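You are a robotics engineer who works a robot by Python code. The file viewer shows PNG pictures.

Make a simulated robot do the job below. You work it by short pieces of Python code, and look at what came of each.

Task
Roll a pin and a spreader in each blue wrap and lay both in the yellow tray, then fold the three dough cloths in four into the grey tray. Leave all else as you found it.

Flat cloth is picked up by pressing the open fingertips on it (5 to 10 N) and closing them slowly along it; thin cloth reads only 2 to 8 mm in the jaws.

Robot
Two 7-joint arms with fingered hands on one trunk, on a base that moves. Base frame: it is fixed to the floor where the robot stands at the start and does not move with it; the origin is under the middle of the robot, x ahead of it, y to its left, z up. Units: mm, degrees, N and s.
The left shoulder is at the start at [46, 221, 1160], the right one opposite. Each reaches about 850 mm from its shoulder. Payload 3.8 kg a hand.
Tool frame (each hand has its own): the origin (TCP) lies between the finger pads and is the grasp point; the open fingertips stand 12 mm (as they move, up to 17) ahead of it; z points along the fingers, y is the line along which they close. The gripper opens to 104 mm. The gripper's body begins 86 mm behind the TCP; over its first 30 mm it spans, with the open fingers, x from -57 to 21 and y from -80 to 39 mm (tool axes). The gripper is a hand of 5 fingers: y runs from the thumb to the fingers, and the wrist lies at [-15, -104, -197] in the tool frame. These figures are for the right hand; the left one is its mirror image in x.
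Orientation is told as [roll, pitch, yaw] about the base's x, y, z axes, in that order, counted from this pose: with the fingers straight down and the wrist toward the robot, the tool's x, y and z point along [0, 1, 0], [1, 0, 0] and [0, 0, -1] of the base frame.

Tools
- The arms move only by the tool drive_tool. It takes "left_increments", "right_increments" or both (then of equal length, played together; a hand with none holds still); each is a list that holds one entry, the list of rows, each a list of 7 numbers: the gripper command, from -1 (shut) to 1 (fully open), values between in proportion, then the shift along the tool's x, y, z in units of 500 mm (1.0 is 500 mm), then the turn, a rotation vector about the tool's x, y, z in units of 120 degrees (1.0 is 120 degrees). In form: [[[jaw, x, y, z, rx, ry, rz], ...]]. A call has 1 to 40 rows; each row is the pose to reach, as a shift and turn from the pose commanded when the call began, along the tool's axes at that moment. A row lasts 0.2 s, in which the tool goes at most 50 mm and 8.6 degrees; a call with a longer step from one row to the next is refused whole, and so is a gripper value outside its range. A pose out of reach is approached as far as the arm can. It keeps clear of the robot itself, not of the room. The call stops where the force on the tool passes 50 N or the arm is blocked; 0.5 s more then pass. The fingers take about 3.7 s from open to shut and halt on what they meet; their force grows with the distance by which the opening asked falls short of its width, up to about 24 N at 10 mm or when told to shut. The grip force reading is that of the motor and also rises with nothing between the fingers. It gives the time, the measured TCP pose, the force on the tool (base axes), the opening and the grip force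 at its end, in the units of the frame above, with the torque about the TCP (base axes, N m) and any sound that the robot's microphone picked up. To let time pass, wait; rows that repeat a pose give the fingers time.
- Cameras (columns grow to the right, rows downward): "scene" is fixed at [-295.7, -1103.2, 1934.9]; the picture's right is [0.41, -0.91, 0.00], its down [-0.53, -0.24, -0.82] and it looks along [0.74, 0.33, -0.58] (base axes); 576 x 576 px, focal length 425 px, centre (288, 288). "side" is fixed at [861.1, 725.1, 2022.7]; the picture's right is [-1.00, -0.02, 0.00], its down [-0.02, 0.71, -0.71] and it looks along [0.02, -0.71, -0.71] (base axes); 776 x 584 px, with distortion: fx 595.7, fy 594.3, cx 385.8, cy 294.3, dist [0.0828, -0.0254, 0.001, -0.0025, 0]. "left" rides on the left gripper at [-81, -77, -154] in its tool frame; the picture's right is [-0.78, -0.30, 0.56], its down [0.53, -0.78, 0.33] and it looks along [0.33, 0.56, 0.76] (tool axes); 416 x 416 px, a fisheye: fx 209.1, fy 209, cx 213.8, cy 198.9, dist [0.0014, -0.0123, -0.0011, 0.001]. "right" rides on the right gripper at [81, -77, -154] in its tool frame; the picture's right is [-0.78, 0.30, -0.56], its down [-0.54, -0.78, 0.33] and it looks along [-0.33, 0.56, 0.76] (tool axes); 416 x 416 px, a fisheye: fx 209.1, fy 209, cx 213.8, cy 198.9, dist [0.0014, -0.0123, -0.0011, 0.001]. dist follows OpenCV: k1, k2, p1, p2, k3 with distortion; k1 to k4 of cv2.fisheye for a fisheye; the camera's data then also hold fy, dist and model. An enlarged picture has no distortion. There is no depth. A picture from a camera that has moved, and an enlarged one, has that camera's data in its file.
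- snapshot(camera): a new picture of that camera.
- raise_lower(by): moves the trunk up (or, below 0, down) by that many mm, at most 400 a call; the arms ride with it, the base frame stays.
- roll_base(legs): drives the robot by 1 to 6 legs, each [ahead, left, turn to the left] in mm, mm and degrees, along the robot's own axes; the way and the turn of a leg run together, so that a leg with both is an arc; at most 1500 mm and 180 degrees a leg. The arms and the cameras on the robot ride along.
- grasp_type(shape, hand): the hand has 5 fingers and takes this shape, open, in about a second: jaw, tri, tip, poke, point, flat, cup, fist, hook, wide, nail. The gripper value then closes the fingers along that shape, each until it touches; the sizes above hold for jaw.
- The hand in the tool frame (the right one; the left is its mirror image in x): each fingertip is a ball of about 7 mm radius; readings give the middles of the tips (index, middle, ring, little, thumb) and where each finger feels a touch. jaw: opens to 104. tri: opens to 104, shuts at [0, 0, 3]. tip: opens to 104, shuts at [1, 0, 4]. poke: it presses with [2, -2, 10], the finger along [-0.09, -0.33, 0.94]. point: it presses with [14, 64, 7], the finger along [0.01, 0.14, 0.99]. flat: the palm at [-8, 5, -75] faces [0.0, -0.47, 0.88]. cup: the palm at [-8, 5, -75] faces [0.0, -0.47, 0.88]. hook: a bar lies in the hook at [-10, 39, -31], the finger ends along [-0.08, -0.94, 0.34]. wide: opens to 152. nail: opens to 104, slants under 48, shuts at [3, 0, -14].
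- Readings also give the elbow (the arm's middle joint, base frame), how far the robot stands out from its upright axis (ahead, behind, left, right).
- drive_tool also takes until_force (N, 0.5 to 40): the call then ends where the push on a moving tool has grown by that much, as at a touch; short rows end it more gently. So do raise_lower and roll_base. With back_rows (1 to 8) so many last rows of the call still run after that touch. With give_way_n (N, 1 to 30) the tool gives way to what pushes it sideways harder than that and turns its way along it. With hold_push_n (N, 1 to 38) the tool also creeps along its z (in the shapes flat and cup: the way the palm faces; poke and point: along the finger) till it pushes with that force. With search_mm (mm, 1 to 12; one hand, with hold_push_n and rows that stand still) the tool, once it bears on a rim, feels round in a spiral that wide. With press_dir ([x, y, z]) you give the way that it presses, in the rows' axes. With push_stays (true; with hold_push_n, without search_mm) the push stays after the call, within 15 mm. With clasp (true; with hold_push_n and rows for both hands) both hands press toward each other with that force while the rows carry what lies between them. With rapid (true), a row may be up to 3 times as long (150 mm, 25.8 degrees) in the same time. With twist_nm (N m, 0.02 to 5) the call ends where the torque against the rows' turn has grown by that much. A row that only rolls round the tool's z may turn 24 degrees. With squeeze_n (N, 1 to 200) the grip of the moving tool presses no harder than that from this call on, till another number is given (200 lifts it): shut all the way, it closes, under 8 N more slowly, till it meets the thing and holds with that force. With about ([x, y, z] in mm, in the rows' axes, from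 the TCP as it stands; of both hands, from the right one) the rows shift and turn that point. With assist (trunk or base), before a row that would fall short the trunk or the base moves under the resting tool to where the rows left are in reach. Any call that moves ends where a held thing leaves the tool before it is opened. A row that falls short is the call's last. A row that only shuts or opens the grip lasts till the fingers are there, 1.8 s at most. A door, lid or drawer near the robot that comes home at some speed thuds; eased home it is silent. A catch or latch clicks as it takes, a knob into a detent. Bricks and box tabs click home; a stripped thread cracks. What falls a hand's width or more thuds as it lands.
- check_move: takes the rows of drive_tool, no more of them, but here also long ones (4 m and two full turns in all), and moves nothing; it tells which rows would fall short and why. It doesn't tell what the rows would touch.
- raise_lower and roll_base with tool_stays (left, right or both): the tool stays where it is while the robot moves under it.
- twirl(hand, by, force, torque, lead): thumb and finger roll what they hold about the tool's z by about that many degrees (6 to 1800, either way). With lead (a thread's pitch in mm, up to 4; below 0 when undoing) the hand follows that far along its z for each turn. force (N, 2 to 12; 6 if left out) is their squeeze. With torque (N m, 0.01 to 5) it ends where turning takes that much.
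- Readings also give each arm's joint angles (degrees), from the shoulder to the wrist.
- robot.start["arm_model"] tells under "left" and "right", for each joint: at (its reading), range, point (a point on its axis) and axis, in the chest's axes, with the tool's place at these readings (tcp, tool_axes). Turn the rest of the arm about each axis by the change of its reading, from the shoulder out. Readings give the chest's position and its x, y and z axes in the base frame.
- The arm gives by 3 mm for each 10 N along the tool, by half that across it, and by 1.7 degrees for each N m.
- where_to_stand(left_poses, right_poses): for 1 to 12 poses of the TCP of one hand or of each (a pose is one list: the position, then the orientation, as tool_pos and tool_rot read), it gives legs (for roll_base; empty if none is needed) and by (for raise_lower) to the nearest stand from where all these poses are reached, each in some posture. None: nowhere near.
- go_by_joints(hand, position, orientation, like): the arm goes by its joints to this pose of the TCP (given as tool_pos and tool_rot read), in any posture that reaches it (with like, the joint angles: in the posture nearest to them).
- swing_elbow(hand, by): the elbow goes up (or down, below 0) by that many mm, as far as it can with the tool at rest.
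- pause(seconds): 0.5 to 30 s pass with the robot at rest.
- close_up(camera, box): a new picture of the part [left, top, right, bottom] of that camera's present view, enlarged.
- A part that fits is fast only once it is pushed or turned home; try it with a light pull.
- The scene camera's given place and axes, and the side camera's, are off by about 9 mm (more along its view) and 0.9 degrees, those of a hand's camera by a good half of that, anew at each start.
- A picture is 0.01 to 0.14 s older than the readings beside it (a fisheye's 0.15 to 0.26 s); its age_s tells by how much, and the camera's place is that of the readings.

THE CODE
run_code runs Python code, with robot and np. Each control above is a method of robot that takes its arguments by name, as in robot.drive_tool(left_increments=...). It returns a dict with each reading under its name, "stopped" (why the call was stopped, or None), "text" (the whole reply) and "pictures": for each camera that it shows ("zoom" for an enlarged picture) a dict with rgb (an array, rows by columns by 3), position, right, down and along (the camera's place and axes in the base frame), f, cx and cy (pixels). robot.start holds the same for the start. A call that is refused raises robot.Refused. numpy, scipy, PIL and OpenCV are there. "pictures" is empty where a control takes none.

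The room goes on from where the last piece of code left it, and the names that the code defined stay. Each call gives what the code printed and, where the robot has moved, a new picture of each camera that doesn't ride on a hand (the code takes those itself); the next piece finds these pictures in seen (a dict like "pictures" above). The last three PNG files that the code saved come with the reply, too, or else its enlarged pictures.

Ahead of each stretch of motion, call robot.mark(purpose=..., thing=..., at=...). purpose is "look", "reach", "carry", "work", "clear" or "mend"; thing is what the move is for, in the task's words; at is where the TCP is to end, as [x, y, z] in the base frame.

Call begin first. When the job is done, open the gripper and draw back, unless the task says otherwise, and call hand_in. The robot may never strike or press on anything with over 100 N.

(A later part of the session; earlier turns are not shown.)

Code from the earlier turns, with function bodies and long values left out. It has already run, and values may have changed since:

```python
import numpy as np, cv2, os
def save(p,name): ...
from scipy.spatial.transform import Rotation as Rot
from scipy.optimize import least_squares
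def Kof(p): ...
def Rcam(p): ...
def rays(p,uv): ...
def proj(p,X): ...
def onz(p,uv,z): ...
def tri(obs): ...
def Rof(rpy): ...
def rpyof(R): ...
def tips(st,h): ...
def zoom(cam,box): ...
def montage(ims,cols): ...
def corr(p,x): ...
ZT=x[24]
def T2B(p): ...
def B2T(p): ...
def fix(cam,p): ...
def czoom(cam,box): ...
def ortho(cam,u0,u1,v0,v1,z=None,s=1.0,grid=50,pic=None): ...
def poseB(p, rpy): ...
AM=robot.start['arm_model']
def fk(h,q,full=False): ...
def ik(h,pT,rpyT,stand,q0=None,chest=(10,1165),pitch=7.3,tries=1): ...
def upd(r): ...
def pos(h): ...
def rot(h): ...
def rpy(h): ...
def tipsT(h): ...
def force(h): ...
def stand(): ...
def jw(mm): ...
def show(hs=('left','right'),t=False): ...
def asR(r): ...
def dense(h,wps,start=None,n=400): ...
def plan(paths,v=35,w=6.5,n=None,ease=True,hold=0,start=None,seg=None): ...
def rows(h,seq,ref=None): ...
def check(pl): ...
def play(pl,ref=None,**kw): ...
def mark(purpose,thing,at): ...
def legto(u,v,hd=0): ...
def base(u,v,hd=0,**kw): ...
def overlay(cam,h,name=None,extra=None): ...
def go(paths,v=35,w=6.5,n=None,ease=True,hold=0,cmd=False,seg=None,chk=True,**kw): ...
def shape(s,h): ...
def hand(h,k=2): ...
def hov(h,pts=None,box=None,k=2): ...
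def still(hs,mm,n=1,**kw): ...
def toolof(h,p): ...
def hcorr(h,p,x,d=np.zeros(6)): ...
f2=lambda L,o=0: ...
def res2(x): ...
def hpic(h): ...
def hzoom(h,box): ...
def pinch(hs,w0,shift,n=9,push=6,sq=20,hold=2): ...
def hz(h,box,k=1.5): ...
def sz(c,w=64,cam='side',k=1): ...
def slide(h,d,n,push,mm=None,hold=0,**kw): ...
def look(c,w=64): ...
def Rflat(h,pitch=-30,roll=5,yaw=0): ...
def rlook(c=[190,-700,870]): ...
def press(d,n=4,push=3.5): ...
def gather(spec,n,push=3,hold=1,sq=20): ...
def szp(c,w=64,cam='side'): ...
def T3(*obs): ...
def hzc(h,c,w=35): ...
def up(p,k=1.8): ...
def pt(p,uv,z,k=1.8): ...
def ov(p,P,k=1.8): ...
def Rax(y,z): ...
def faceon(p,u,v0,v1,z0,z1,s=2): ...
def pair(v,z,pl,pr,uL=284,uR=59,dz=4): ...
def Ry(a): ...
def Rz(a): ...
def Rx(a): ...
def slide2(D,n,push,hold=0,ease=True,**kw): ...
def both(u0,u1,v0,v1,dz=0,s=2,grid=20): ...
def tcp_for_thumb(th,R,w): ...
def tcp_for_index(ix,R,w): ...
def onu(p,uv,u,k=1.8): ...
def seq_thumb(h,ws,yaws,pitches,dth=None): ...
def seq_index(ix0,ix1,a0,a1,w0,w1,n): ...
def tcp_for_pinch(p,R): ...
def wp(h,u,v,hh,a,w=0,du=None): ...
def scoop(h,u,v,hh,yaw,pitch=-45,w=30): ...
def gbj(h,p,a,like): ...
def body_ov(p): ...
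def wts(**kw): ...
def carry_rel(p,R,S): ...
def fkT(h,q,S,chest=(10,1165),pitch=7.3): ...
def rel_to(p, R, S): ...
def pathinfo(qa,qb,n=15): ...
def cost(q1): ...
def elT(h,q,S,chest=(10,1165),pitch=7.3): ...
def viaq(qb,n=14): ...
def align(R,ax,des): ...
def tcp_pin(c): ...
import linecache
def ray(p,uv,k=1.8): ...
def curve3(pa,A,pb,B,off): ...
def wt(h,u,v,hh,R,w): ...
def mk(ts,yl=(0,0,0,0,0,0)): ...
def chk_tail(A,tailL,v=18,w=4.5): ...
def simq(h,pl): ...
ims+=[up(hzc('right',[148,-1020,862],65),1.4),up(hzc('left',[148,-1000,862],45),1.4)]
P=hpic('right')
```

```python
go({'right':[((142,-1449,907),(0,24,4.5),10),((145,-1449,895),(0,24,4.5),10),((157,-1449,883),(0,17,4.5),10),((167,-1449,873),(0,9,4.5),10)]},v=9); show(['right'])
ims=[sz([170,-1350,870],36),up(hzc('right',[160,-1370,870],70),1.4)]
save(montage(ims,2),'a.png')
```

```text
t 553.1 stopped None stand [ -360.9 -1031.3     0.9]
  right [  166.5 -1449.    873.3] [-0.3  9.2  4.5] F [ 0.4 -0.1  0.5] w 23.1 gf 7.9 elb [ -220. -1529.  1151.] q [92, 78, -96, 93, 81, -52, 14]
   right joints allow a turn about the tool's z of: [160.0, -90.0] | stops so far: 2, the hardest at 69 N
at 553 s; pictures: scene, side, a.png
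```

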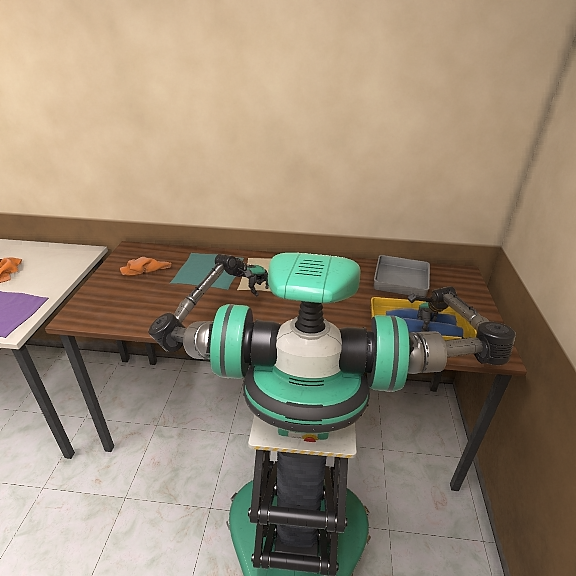

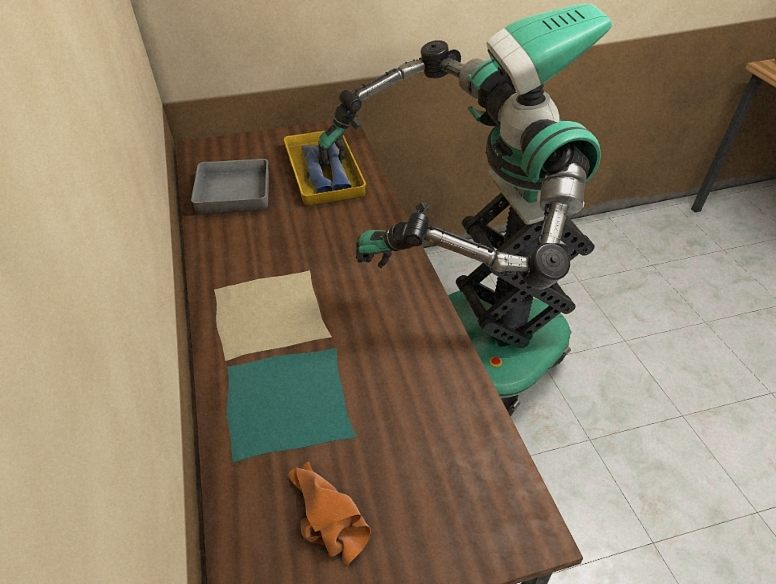

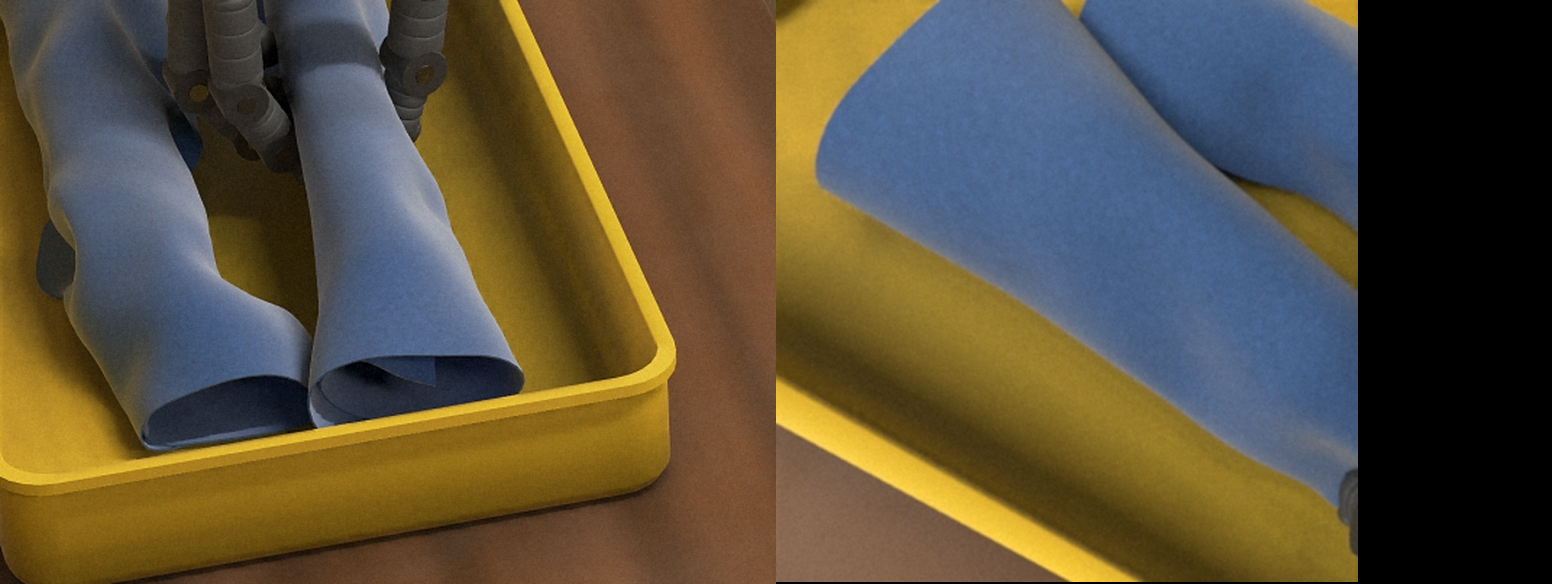

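```python
go({'right':[((167,-1449,863),(0,2,4.5),10)]},n=4,ease=False,until_force=1.8); show(['right'])
mark('clear','wrap roll B',(160,-1450,930))
p=pos('right')
go({'right':[((p[0]-5,p[1],p[2]+2),None,44)]},n=7,ease=False); show(['right'])
go({'right':[((p[0]-6,p[1],p[2]+32),None,48),((165,-1420,945),(0,0,10),52)]},v=20); show(['right'])
save(montage([sz([170,-1400,870],48),sz([180,-1450,870],48,'scene')],2),'a.png')
save(ortho('right',60,340,-1680,-1240,z=865,s=2.4,grid=20,pic=hpic('right')),'b.png')
```

```text
t 558.5 stopped stopped in row 3 (right hand): the force on the tool changed by as much as was asked; the commanded pose now lies on the row's line, as far along as the tool got stand [ -360.9 -1031.3     0.9]
  right [  167.4 -1448.6   870.9] [-0.2  6.1  4.5] F [0.  0.1 0.6] w 22.7 gf 8.0 elb [ -230. -1532.  1150.] q [91, 80, -96, 96, 79, -48, 16]
   right joints allow a turn about the tool's z of: [160.0, -100.0] | stops so far: 2, the hardest at 69 N | stopped in row 3 (right hand): the force on the tool changed by as much as was asked; the commanded pose now lies on the row's line, as far along as the tool got
t 561.4 stopped None stand [ -360.9 -1031.4     0.9]
  right [  161.9 -1448.6   872.7] [-0.2  5.6  4.5] F [ 0.5 -0.1  0.3] w 43.3 gf 0.1 elb [ -237. -1534.  1151.] q [91, 82, -96, 97, 78, -47, 16]
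   right joints allow a turn about the tool's z of: [170.0, -100.0] | stops so far: 2, the hardest at 69 N
t 563.2 stopped None stand [ -360.9 -1031.3     0.9]
  right [  165.2 -1420.2   945.8] [-0.2  0.1 10.2] F [ 0.4 -0.2  0.3] w 50.4 gf 0.0 elb [ -253. -1538.  1159.] q [94, 85, -90, 104, 81, -51, 13]
   right joints allow a turn about the tool's z of: [170.0, -160.0] | stops so far: 2, the hardest at 69 N
at 563 s; pictures: scene, side, a.png, b.png
```

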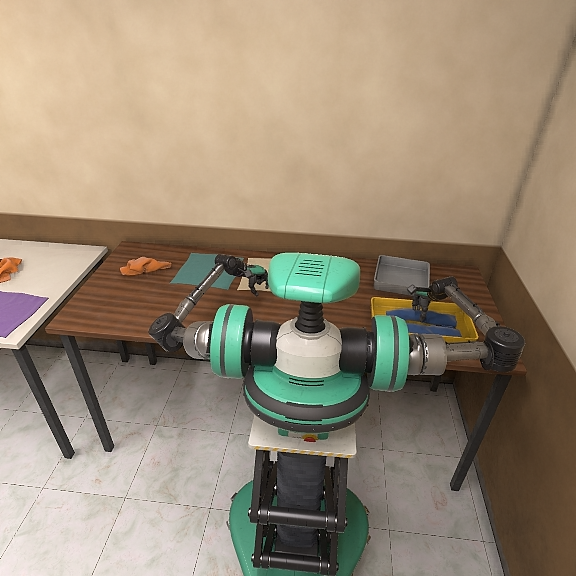

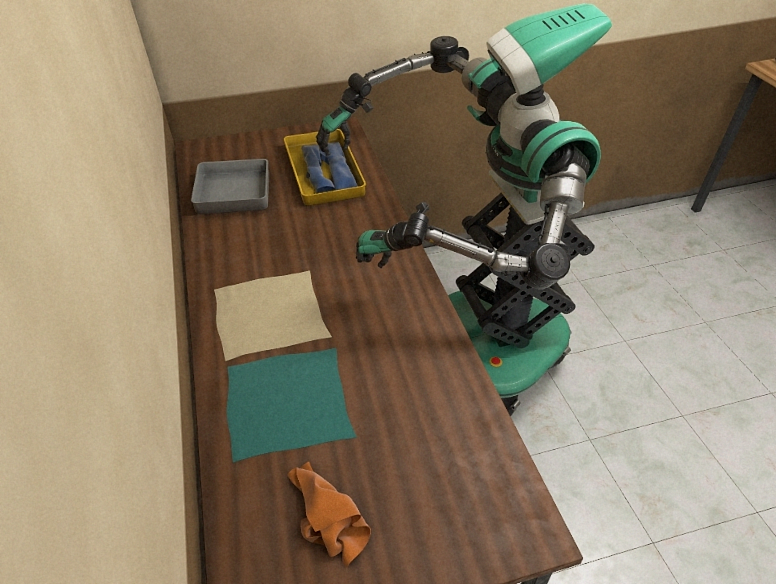

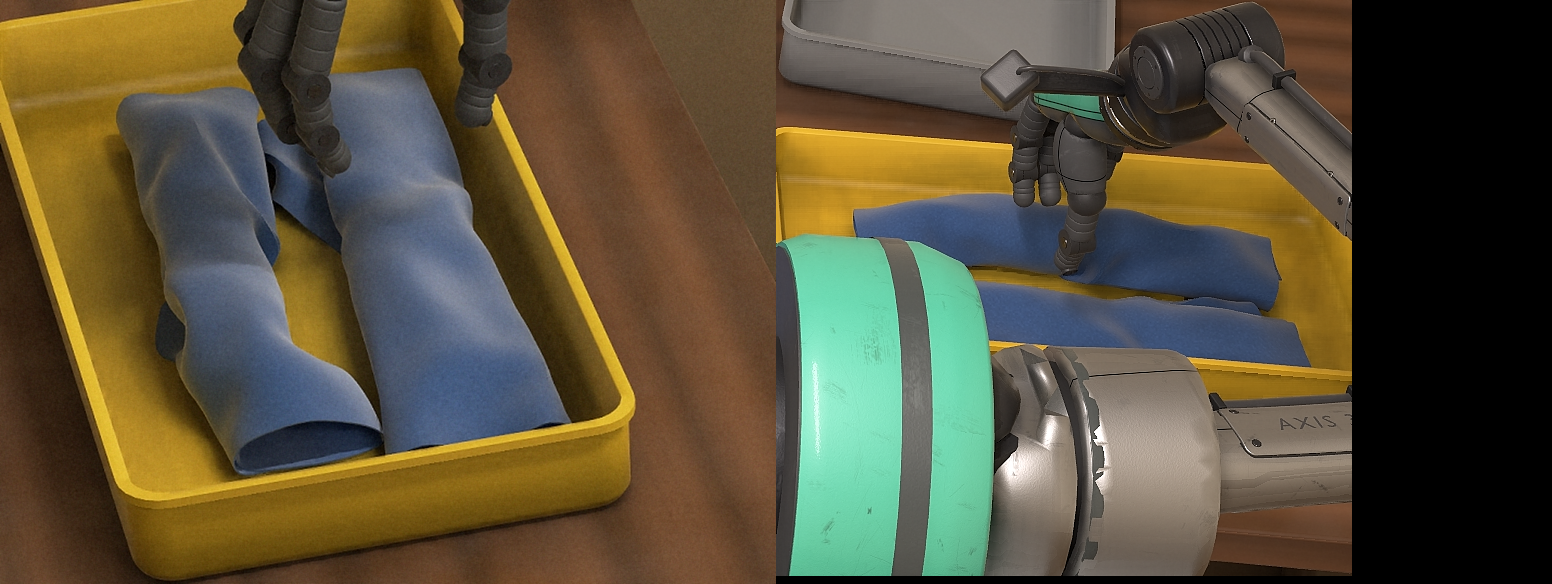

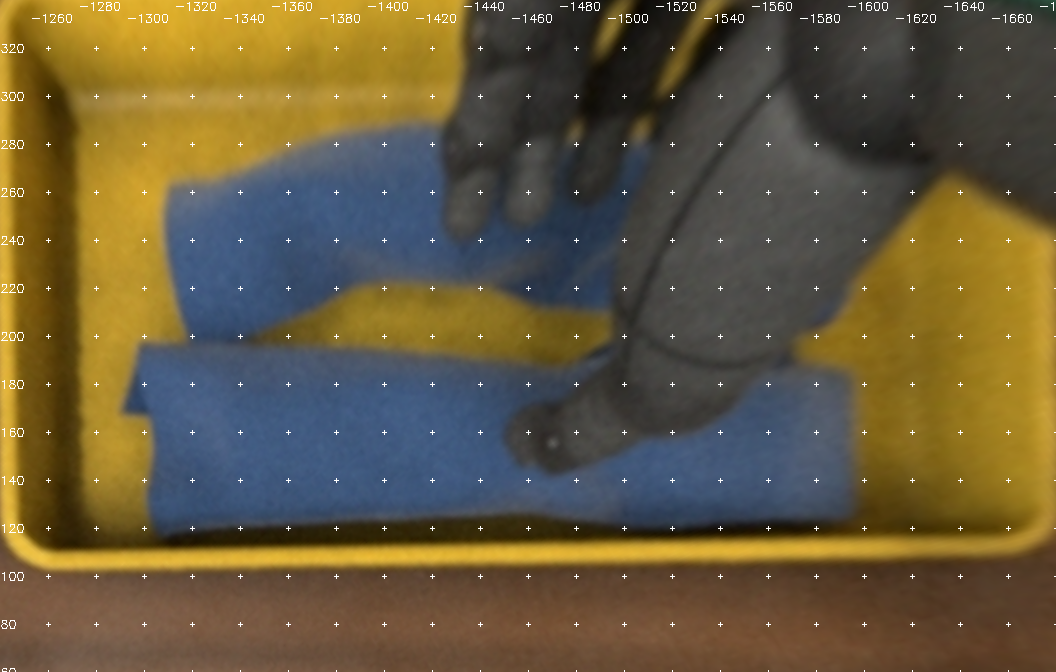

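```python
save(montage([sz([185,-1550,860],24),up(hzc('right',[185,-1560,860],40),1.4),sz([185,-1560,860],24,'scene'),up(hzc('left',[185,-1450,860],24),1.4)],2),'a.png')
```

```text
at 563 s; pictures: a.png
```

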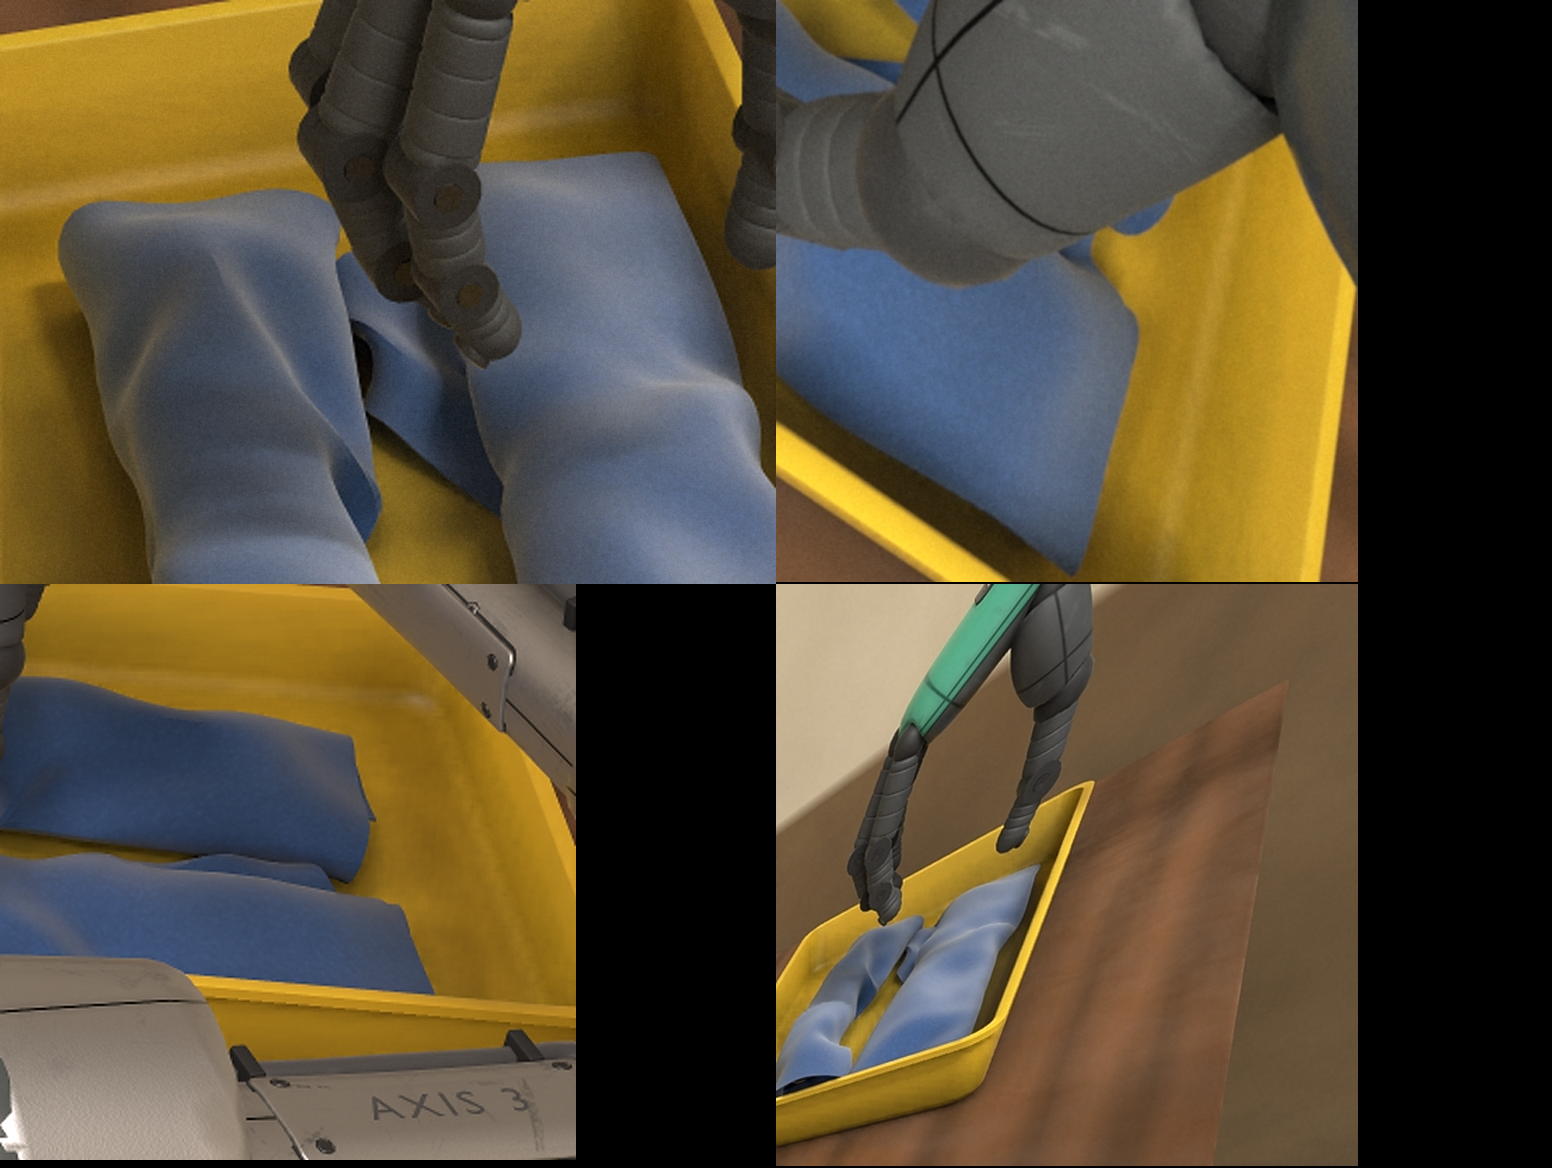

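```python
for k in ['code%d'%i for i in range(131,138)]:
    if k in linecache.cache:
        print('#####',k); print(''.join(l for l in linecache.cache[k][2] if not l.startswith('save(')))
save(ortho('side',300,680,-1000,-330,z=ZT+1,s=2,grid=20),'a.png')
save(ortho('side',340,700,-1620,-1220,z=891,s=2,grid=20),'b.png')
```

```text
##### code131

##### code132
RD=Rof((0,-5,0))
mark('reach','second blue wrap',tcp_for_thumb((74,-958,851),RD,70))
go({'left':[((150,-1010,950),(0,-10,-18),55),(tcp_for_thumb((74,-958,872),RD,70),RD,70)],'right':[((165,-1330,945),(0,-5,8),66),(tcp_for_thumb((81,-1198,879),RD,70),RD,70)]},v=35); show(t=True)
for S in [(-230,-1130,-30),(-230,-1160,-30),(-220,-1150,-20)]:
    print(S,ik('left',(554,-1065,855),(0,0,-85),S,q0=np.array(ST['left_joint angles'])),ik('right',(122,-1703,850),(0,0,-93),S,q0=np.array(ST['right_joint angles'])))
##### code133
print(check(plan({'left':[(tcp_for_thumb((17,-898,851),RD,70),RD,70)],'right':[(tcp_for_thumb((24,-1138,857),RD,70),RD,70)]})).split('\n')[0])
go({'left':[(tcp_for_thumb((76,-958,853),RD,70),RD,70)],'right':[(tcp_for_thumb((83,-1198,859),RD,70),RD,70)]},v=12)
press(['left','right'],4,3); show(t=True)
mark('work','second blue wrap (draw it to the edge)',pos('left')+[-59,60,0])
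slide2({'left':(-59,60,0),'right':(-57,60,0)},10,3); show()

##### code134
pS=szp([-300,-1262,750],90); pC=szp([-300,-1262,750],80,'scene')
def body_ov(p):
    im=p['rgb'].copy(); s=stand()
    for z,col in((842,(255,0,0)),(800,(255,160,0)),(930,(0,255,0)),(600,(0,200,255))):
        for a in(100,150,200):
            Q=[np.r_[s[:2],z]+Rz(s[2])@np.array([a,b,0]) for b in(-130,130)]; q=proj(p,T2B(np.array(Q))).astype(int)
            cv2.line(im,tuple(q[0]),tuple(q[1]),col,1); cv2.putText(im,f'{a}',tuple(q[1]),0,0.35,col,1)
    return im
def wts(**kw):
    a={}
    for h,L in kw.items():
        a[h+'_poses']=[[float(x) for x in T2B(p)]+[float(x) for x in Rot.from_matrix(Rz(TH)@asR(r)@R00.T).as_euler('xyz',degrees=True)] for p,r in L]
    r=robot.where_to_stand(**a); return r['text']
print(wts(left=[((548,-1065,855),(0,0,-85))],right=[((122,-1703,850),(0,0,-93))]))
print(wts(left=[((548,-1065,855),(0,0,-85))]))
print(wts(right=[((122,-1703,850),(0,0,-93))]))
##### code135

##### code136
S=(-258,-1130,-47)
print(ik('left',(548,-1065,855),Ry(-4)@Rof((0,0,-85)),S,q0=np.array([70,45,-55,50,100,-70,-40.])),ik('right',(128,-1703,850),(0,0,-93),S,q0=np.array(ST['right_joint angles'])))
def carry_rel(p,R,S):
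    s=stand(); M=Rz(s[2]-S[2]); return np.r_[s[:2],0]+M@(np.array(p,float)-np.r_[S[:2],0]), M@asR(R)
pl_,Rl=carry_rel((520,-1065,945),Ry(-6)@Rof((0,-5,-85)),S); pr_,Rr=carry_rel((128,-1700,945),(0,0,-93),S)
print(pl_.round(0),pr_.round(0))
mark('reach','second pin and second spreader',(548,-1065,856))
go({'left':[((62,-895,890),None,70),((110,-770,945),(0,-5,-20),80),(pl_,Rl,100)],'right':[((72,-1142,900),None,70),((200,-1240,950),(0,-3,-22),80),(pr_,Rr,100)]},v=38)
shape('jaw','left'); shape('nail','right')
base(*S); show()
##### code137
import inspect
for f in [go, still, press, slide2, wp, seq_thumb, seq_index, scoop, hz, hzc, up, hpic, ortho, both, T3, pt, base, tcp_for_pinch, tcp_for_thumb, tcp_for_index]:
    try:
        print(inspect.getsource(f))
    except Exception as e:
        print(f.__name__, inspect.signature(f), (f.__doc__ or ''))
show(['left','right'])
at 563 s; pictures: a.png, b.png
```

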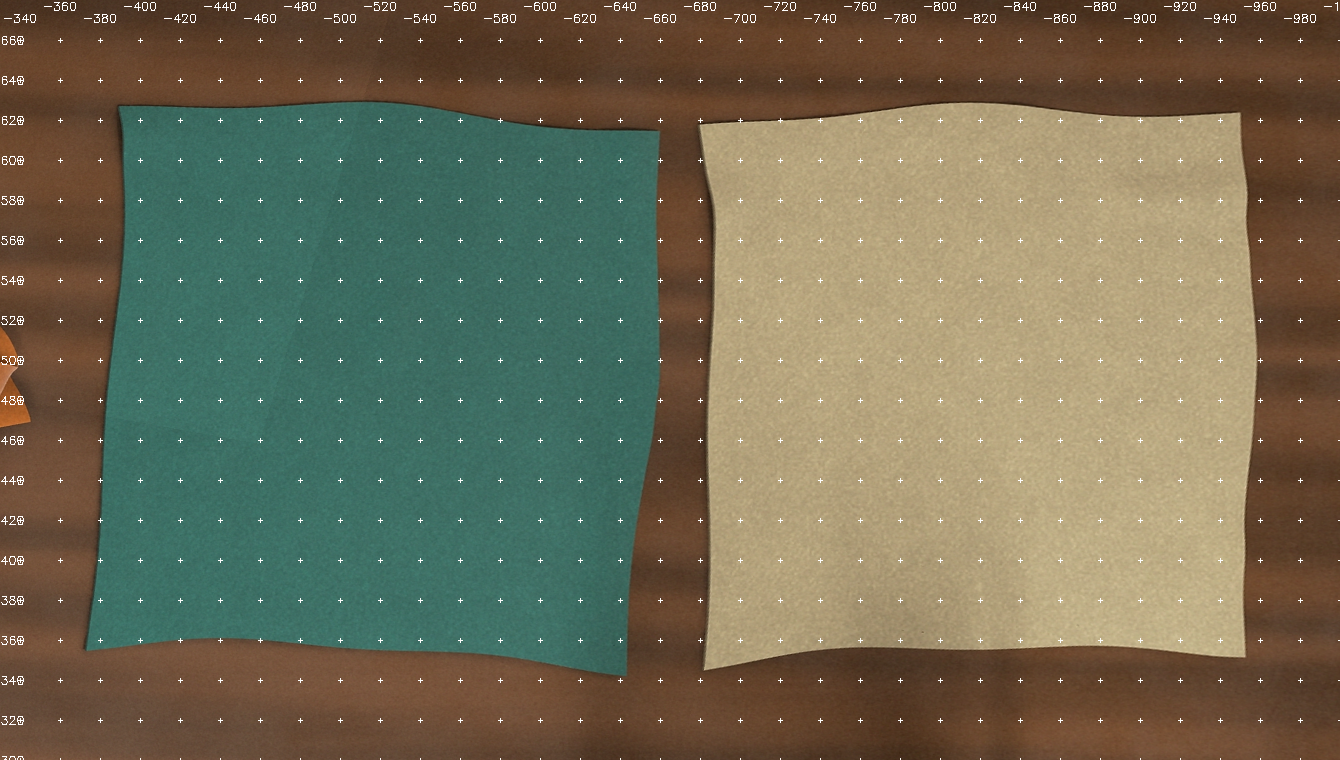

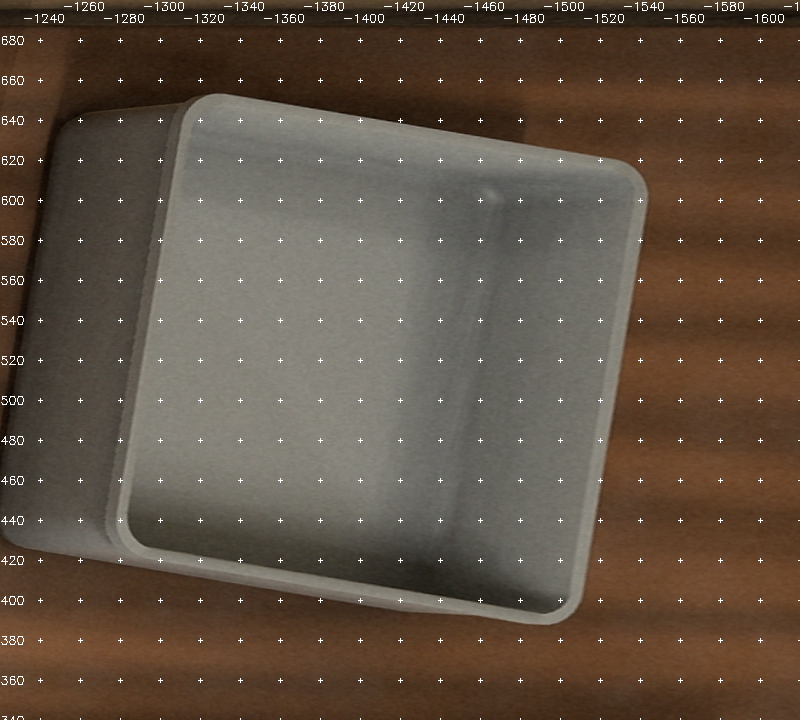

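```python
SEED={'left':np.array([60,35,-50,95,55,-65,15.]),'right':np.array([92,42,-98,92,80,-55,20.])}
def ikp(h,u,v,hh,a,S):
    p,R,_=wp(h,u,v,hh,a); return ik(h,p,R,S,SEED[h])
vc=-815
print('drag')
for u in (392,20):
    for h,v in(('left',-709),('right',-924)):
        R=Rof((0,-5,0)); print(u,h,ik(h,tcp_for_thumb((u,v,851),R,70),R,(-320,vc,0),SEED[h]))
print('scoop1')
for h,v,y in(('left',vc+123,-20),('right',vc-123,20)):
    for u,hh,pt_ in((-30,0,-45),(60,150,-30),(110,290,-15)): print(h,ikp(h,u,v,hh,(0,pt_,y),(-440,vc,0)))
vp=-700; S=(-420,vp-350,45)
print('lay1')
for h,u,y in(('left',-10,70),('right',236,110)):
    for x,hh,pt_ in((-67,275,-15),(67,140,-10),(-55,12,-45),(-90,20,-45)): print(h,ikp(h,u,vp+x,hh,(0,pt_,y),S))
print('scoop2')
for h,v,y in(('left',vp+55,-32),('right',vp-55,32)):
    for u,hh,pt_ in((-30,0,-45),(60,150,-30),(110,330,-25)): print(h,ikp(h,u,v,hh,(0,pt_,y),S))
print('tray')
Ft=np.array([np.cos(np.radians(9.8)),-np.sin(np.radians(9.8))]); Lt=np.array([-Ft[1],Ft[0]]); Ct=np.array([520,-1409.]); St=(-225,-1280,-9.8)
for h,s,y in(('left',1,-32),('right',-1,32)):
    for x,hh,pt_ in((-67,290,-30),(40,160,-40),(-55,20,-25)):
        c=Ct+x*Ft+s*55*Lt; print(h,ikp(h,c[0],c[1],hh,(0,pt_,y-9.8),St))
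```

```text
drag
392 left (np.float64(0.0), array([ 75.,   9., -58.,  40.,  33., -53.,  33.]), array([   6., -575., 1063.]))
392 right (np.float64(0.0), array([  90.,   12., -100.,   41.,   65.,  -42.,   44.]), array([   18., -1068.,  1117.]))
20 left (np.float64(3.9), array([ 38.,  50., -61., 141.,  11., -92.,  71.]), array([-153., -387.,  988.]))
20 right (np.float64(4.9), array([ 60.,  55., -82., 141.,  18., -88.,  84.]), array([ -116., -1259.,  1049.]))
scoop1
left (np.float64(0.0), array([  7.,  68., -55., 134., -62., -44., 105.]), array([-374., -333., 1026.]))
left (np.float64(0.0), array([ 31.,  56., -31., 138.,  23., -58.,  44.]), array([-296., -359., 1011.]))
left (np.float64(0.0), array([ 75.,  42., -39., 114.,  55., -86.,  32.]), array([-170., -410., 1096.]))
right (np.float64(0.0), array([  67.,   70., -116.,  134.,  -57.,  -60.,  116.]), array([ -288., -1301.,  1085.]))
right (np.float64(0.0), array([ 82.,  71., -83., 136.,  22., -49.,  70.]), array([ -270., -1302.,  1132.]))
right (np.float64(0.0), array([112.,  55., -82., 112.,  72., -64.,  42.]), array([ -207., -1259.,  1213.]))
lay1
left (np.float64(0.0), array([ 117.,   -1.,  -87.,   89.,   60., -112.,  104.]), array([-324., -689., 1259.]))
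left (np.float64(0.0), array([  72.,    8.,  -60.,   90.,   12., -108.,   75.]), array([-362., -655., 1047.]))
left (np.float64(0.0), array([  48.,   -5.,  -84.,   81.,  -42., -108.,   92.]), array([-368., -764.,  943.]))
left (np.float64(0.0), array([  48.,  -10.,  -87.,   79.,  -41., -112.,   92.]), array([-354., -781.,  948.]))
right (np.float64(0.0), array([103.,  33., -64.,  30., 115., -87., -64.]), array([   49., -1085.,  1199.]))
right (np.float64(35.3), array([ 97.,  13., -85.,  11., 129., -66., -74.]), array([   2., -990., 1161.]))
right (np.float64(14.1), array([  78.,   26., -129.,   11.,   40.,   79.,   65.]), array([   26., -1071.,  1055.]))
right (np.float64(4.8), array([  69.,   28.,  -35.,   11.,  130.,  -84., -107.]), array([   32., -1086.,  1056.]))
scoop2
left (np.float64(0.0), array([ 37.,  20., -28.,  71., 110., -60., -84.]), array([-489., -683.,  931.]))
left (np.float64(0.0), array([ 64.,  10., -33.,  64.,  87., -66., -53.]), array([-386., -651., 1023.]))
left (np.float64(0.0), array([101.,  -7., -29.,  23.,  83., -76., -54.]), array([-305., -690., 1205.]))
right (np.float64(0.0), array([  60.,   33., -100.,  116.,  -31., -101.,  103.]), array([   12., -1122.,  1000.]))
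right (np.float64(0.0), array([ 90.,  49., -89., 126.,  16., -90.,  91.]), array([   63., -1162.,  1131.]))
right (np.float64(0.0), array([115.,  49., -84., 111.,  49., -86.,  72.]), array([   56., -1169.,  1229.]))
tray
left (np.float64(0.0), array([ 77.,  27., -43.,  85.,  53., -57.,  10.]), array([  137., -1000.,  1087.]))
left (np.float64(0.0), array([ 71.,  15., -43.,  52.,  69., -26., -25.]), array([  133., -1061.,  1050.]))
left (np.float64(0.0), array([ 57.,  25., -52.,  72.,  48., -32.,   3.]), array([   97., -1007.,   997.]))
right (np.float64(0.0), array([104.,  38., -84.,  82.,  73., -37.,  22.]), array([    3., -1701.,  1194.]))
right (np.float64(0.0), array([ 83.,  20., -71.,  48.,  94., -15., -24.]), array([   47., -1626.,  1099.]))
right (np.float64(0.0), array([ 78.,  31., -86.,  71.,  53., -19.,  26.]), array([   12., -1672.,  1075.]))
at 563 s; pictures: none, as the robot has not moved
```

```python
def marg(h,res):
    e,q,el=res
    return min(q[3]-25,138-q[3],108-abs(q[5]),(q[1]+15),150-abs(q[6]),(-q[5]-5)*2)-e*3
vp=-700; out=[]
for hd in (45,60,75):
  for su in (-270,-330,-390):
    for dv in (-330,-400,-470):
        S=(su,vp+dv,hd); m={}
        for h,u,ys in(('left',-10,(60,75)),('right',236,(90,105))):
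            m[h]=[min(marg(h,ikp(h,u,vp+x,hh,(0,pt_,y),S)) for x,hh,pt_ in((-67,275,-25),(50,140,-25),(-55,12,-38),(-90,20,-40))) for y in ys]
        out.append((min(max(m['left']),max(m['right'])),S,np.round(m['left']),np.round(m['right'])))
out.sort(key=lambda a:-a[0])
for o in out[:10]: print(o)
```

```text
(np.float64(-4.0), (-390, -1030, 45), array([-4., -4.]), array([-84.,  15.]))
(np.float64(-4.0), (-390, -1030, 60), array([ -4., -31.]), array([-80.,  40.]))
(np.float64(-4.0), (-270, -1030, 75), array([-4., -4.]), array([-74.,  21.]))
(np.float64(-4.0), (-330, -1030, 75), array([ -4., -28.]), array([-84.,  35.]))
(np.float64(-28.69999999999999), (-330, -1100, 75), array([ 3., -4.]), array([-70., -29.]))
(np.float64(-34.0), (-270, -1170, 45), array([-4., -4.]), array([-34., -80.]))
(np.float64(-38.0), (-270, -1170, 60), array([-4., -4.]), array([-38., -72.]))
(np.float64(-39.5), (-390, -1030, 75), array([ -40., -132.]), array([-86.,  20.]))
(np.float64(-40.0), (-270, -1100, 45), array([-4., -4.]), array([-40., -82.]))
(np.float64(-48.0), (-270, -1030, 45), array([-4., -4.]), array([-48., -86.]))
at 563 s; pictures: none, as the robot has not moved
```

```python
def ik2(h,pT,a,S,chest=(10,1165),pitch=7.3):
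    Rb=Rz(S[2]); Rc=Rb@Ry(pitch); pc=np.array([S[0],S[1],0])+Rb@np.array([chest[0],0,chest[1]])
    Pd=Rc.T@(np.array(pT,float)-pc); Rd=Rc.T@asR(a); rg=np.array(AM[h]['range']); lo,hi=rg[:,0]+1,rg[:,1]-1; lo=lo.copy(); hi=hi.copy(); hi[5]=5; hi[1]=89
    q0=SEED[h]; wq=np.array([.01,.02,.01,0,.005,.04,.005])
    def f(q):
        P,R=fk(h,q); return np.r_[P-Pd,200*Rot.from_matrix(R@Rd.T).as_rotvec(),wq*(q-q0)]
    s=least_squares(f,q0,bounds=(lo,hi),max_nfev=60)
    J=fk(h,s.x,True)[2]
    return round(float(np.linalg.norm(s.fun[:6])),1),s.x.round(0),(pc+Rc@J[3]).round(0),(Rb.T@(pc+Rc@J[5]-np.r_[S[:2],0])).round(0)
def ikp(h,u,v,hh,a,S):
    p,R,_=wp(h,u,v,hh,a); return ik2(h,p,R,S)
for S in [(-350,vp-340,55),(-330,vp-380,60),(-380,vp-330,48)]:
    print(S)
    for h,u,y in(('left',-10,62),('right',236,100)):
        for x,hh,pt_ in((-67,275,-25),(50,140,-25),(-55,12,-38),(-90,20,-40)): print(' ',h,*ikp(h,u,vp+x,hh,(0,pt_,y),S))
```

```text
(-350, -1040, 55)
  left 0.0 [ 157.   -6. -110.  109.   85.  -78.  119.] [-368. -782. 1404.] [ 240. -129. 1256.]
  left 0.0 [ 112.   11. -109.  110.   39.  -91.  113.] [-364. -623. 1226.] [ 335.  -62. 1121.]
  left 0.0 [  9.  -8. -62. 101. -71. -75.  66.] [-438. -892.  875.] [ 223. -125.  949.]
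  left 0.0 [  4. -11. -65. 100. -78. -75.  67.] [-439. -920.  878.] [ 191. -146.  950.]
  right 0.0 [102.  79. -79.  91. 128. -54. -40.] [  138. -1219.  1172.] [ 448. -466. 1261.]
  right 0.0 [ 67.  55. -50.  76. 108. -48. -44.] [  142. -1115.  1083.] [ 544. -399. 1126.]
  right 0.0 [  37.   69.  -48.   81.  163.  -37. -100.] [  122. -1214.  1063.] [ 439. -478.  955.]
  right 0.0 [  19.   71.  -29.   85.  163.  -40. -102.] [  109. -1244.  1061.] [ 408. -500.  955.]
(-330, -1080, 60)
  left 0.0 [ 152.   -1. -108.  111.   77.  -77.  116.] [-379. -791. 1392.] [ 252. -112. 1256.]
  left 0.0 [ 115.   12. -111.  108.   39.  -83.  111.] [-385. -666. 1237.] [ 353.  -53. 1121.]
  left 0.0 [ 14.  -2. -63. 103. -62. -74.  65.] [-439. -904.  873.] [ 236. -107.  949.]
  left 0.0 [  9.  -5. -66. 103. -70. -74.  66.] [-439. -934.  872.] [ 202. -124.  950.]
  right 0.0 [101.  82. -77.  95. 123. -51. -34.] [  167. -1232.  1170.] [ 430. -466. 1261.]
  right 0.0 [ 64.  57. -46.  78. 103. -46. -38.] [  167. -1126.  1079.] [ 532. -408. 1126.]
  right 0.0 [ 13.  56.  -9.  86. 128. -40. -78.] [  115. -1228.   996.] [ 420. -477.  955.]
  right 0.0 [  4.  42.  13.  90. 111. -53. -73.] [   69. -1233.   947.] [ 388. -497.  955.]
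(-380, -1030, 48)
  left 0.0 [ 158.   -7. -114.  106.   88.  -79.  120.] [-364. -775. 1404.] [ 266. -128. 1256.]
  left 0.0 [ 33. -10. -43. 109. -40. -95.  42.] [-363. -785.  914.] [ 353.  -49. 1121.]
  left 0.0 [  9. -11. -57.  98. -74. -77.  67.] [-437. -880.  878.] [ 249. -126.  949.]
  left 0.0 [  5. -14. -60.  96. -81. -77.  69.] [-438. -907.  883.] [ 220. -150.  950.]
  right 0.0 [104.  65. -83.  77. 132. -57. -48.] [  104. -1201.  1182.] [ 514. -437. 1261.]
  right 0.0 [ 81.  43. -66.  59. 121. -50. -56.] [  102. -1094.  1108.] [ 601. -359. 1126.]
  right 0.0 [ 53.  57. -57.  67. 154. -45. -96.] [   83. -1191.  1045.] [ 507. -450.  955.]
  right 0.0 [ 45.  61. -49.  71. 156. -47. -97.] [   75. -1222.  1044.] [ 479. -476.  955.]
at 563 s; pictures: none, as the robot has not moved
```

```python
S1=(-340,-815,0.5); RD=Rof((0,-6,0))
TL=(386,-709); TR=(397,-924)
mark('reach','beige dough cloth',tcp_for_thumb((TL[0],TL[1],851),RD,70))
pl_,Rl=carry_rel(tcp_for_thumb((TL[0]-15,TL[1],905),RD,70),RD,S1); pr_,Rr=carry_rel(tcp_for_thumb((TR[0]-15,TR[1],912),RD,70),RD,S1)
go({'left':[((290,-860,950),(0,-8,-20),55),(pl_,Rl,70)],'right':[((260,-1260,965),(0,-4,5),65),(pr_,Rr,70)]},v=38)
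shape('tip','right')
base(*S1)
go({'left':[(tcp_for_thumb((TL[0],TL[1],870),RD,70),RD,70)],'right':[(tcp_for_thumb((TR[0],TR[1],877),RD,70),RD,70)]},n=7); show(['left','right'])
print(tipsT('left')[[0,4]].round(0),tipsT('right')[[0,4]].round(0))
save(montage(both(320,520,-1000,-640,dz=1,s=2.4,grid=20),1),'a.png')
print(check(plan({'left':[(tcp_for_thumb((TL[0],TL[1],850),RD,70),RD,70),(tcp_for_thumb((15,TL[1],850),RD,70),RD,70)],'right':[(tcp_for_thumb((TR[0],TR[1],857),RD,70),RD,70),(tcp_for_thumb((22,TR[1],857),RD,70),RD,70)]})).split('\n')[0])
```

```text
t 572.1 stopped None stand [-339.4 -813.6    0.4]
  left [ 427.7 -709.9  877.5] [-0.1 -6.1 -0.3] F [ 0.2 -0.5 -0.1] w 68.2 gf 0.1 elb [ -14. -606. 1083.] q [78, 2, -49, 28, 30, -50, 25]
  right [ 438.6 -925.5  884.8] [ 0.1 -6.1 -0.1] F [ 0.4 -0.2  0. ] w 70.6 gf 0.1 elb [   -4. -1017.  1116.] q [88, 2, -86, 20, 65, -42, 28]
   left joints allow a turn about the tool's z of: [20.0, -20.0] | right joints allow a turn about the tool's z of: [10.0, -10.0] | stops so far: 2, the hardest at 69 N
[[ 470. -710.  878.]
 [ 385. -709.  870.]] [[ 481. -925.  886.]
 [ 396. -925.  877.]]
every row is in reach
at 572 s; pictures: scene, side, a.png
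```

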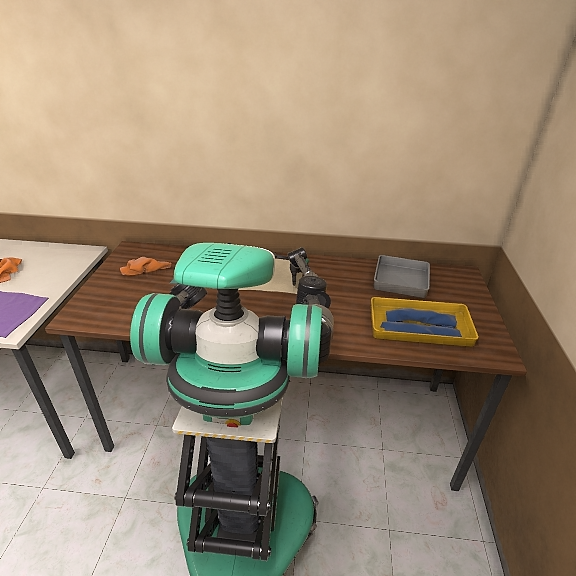

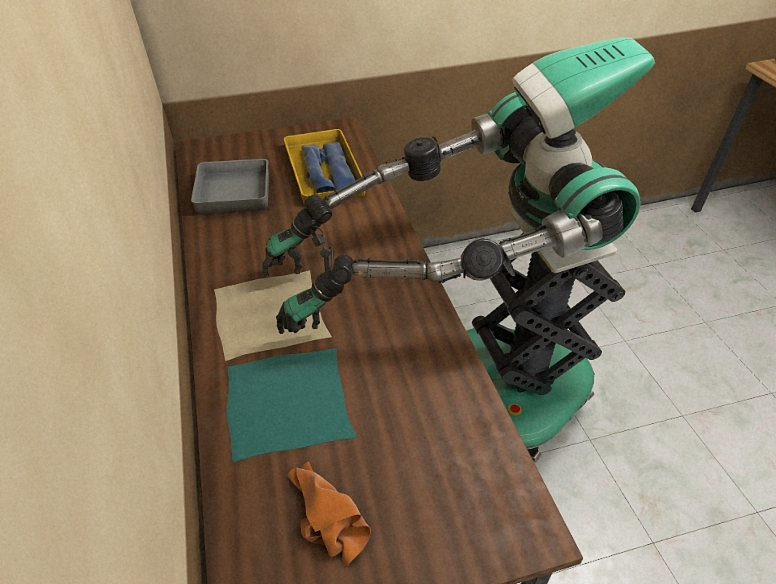

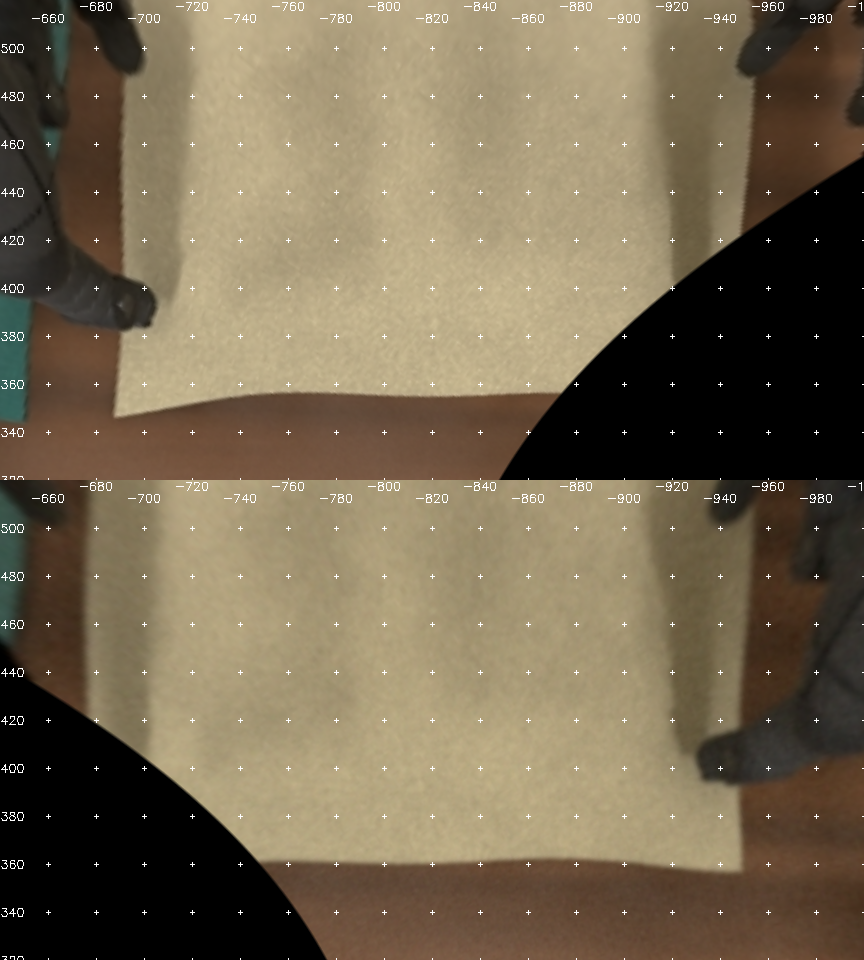

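```python
go({'left':[(tcp_for_thumb((386,-711,853),RD,70),RD,70)],'right':[(tcp_for_thumb((396,-925,860),RD,70),RD,70)]},v=12)
press(['left','right'],5,3); show(['left','right']); print(tipsT('left')[[0,4]].round(0),tipsT('right')[[0,4]].round(0))
save(montage([up(hzc('left',[386,-711,845],35),1.3),up(hzc('right',[396,-925,850],35),1.3)],2),'a.png')
```

```text
t 574.6 stopped None stand [-339.2 -813.5    0.4]
  left [ 426.8 -710.7  856.1] [ 0.3 -6.1  0.1] F [-0.2 -0.2  0. ] w 68.2 gf 0.1 elb [ -15. -619. 1084.] q [78, -1, -50, 23, 29, -46, 25]
  right [ 436.1 -924.8  866.1] [ 0.1 -6.  -0.1] F [1.3 0.6 4.3] w 70.0 gf 0.3 elb [   -6. -1005.  1108.] q [86, 0, -85, 16, 65, -40, 26]
   left_mean force: [0.01, -0.07, -0.14] | right_mean force: [0.76, 0.41, 1.99] | right hand out of reach, approached as far as the arm can: row 4 (row 4: the arm is stretched; short by 0.0 mm and 0.0 degrees) | left joints allow a turn about the tool's z of: [10.0, -10.0] | right joints allow a turn about the tool's z of: [0.0, 0.0] | stops so far: 2, the hardest at 69 N
[[ 469. -711.  857.]
 [ 384. -711.  849.]] [[ 478. -924.  867.]
 [ 395. -924.  858.]]
at 575 s; pictures: scene, side, a.png
```

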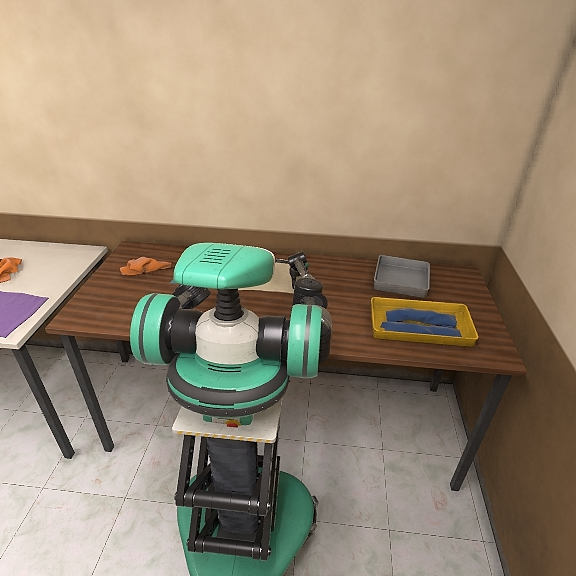

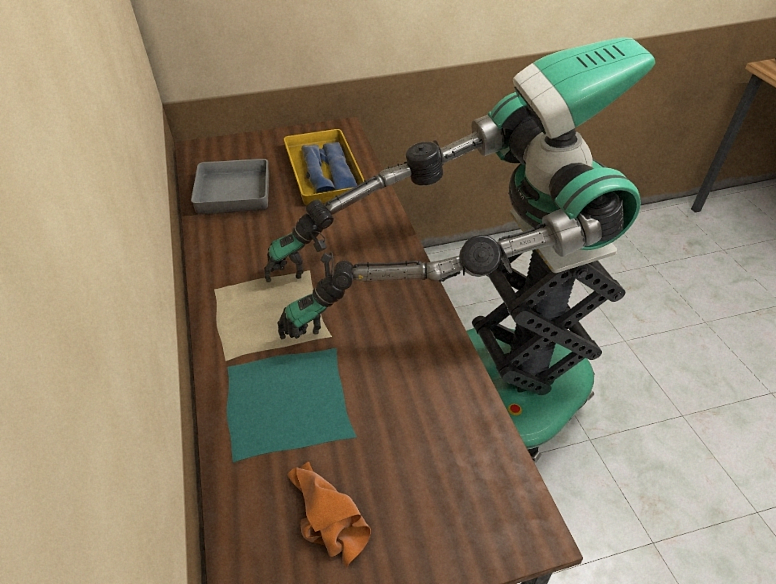

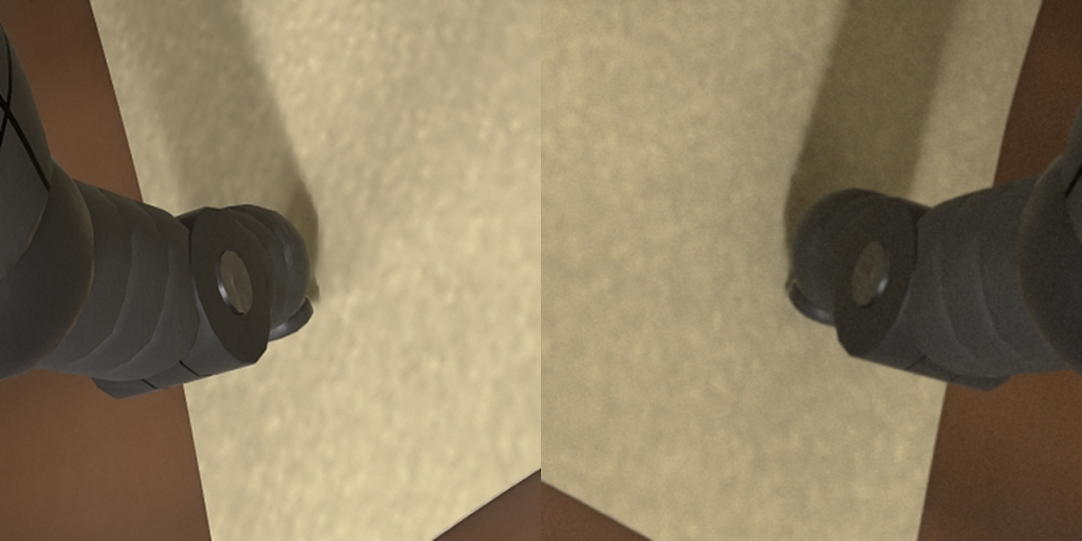

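```python
press(['left'],4,3); show(['left'])
if force('left')[2]<1.2: press(['left'],3,3); show(['left'])
mark('work','beige dough cloth (draw it to the edge)',pos('left')+[-369,0,0])
slide2({'left':(-369,0,0),'right':(-373,0,0)},28,3); show(['left','right']); print(tipsT('left')[[0,4]].round(0),tipsT('right')[[0,4]].round(0))
save(ortho('side',-80,330,-1020,-620,z=ZT+1,s=2,grid=20),'a.png')
save(montage([up(hzc('left',[5,-705,845],50),1.4),up(hzc('right',[10,-930,850],50),1.4)],2),'b.png')
```

```text
t 575.9 stopped None stand [-339.2 -813.5    0.4]
  left [ 427.3 -710.9  854.5] [ 0.3 -5.9  0.1] F [ 0.3 -0.1  2.8] w 68.2 gf 0.0 elb [ -14. -625. 1088.] q [79, -2, -49, 20, 29, -45, 24]
   left_mean force: [0.16, 0.07, 1.84] | right_mean force: [1.15, 1.01, 3.52] | left joints allow a turn about the tool's z of: [10.0, -10.0] | stops so far: 2, the hardest at 69 N
t 576.8 stopped None stand [-339.2 -813.5    0.4]
  left [ 420.6 -711.   854.9] [ 0.2 -6.1  0.2] F [ 1.  -0.1  3.2] w 67.1 gf 0.1 elb [ -18. -605. 1070.] q [75, 2, -50, 30, 27, -49, 28]
  right [ 434.4 -925.4  866.4] [-0.2 -5.9 -0.2] F [ 1.1 -0.   4.4] w 72.2 gf 0.1 elb [   -5. -1015.  1108.] q [86, 2, -86, 20, 63, -41, 29]
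   right hand out of reach, approached as far as the arm can: row 1 (row 1: joint 4 at its end (1 is at the shoulder); short by 4.0 mm and 0.0 degrees) | left joints allow a turn about the tool's z of: [20.0, -20.0] | right joints allow a turn about the tool's z of: [10.0, -10.0] | stops so far: 2, the hardest at 69 N
[[ 463. -711.  855.]
 [ 380. -711.  848.]] [[ 477. -925.  867.]
 [ 391. -925.  859.]]
at 577 s; pictures: scene, side, a.png, b.png
```

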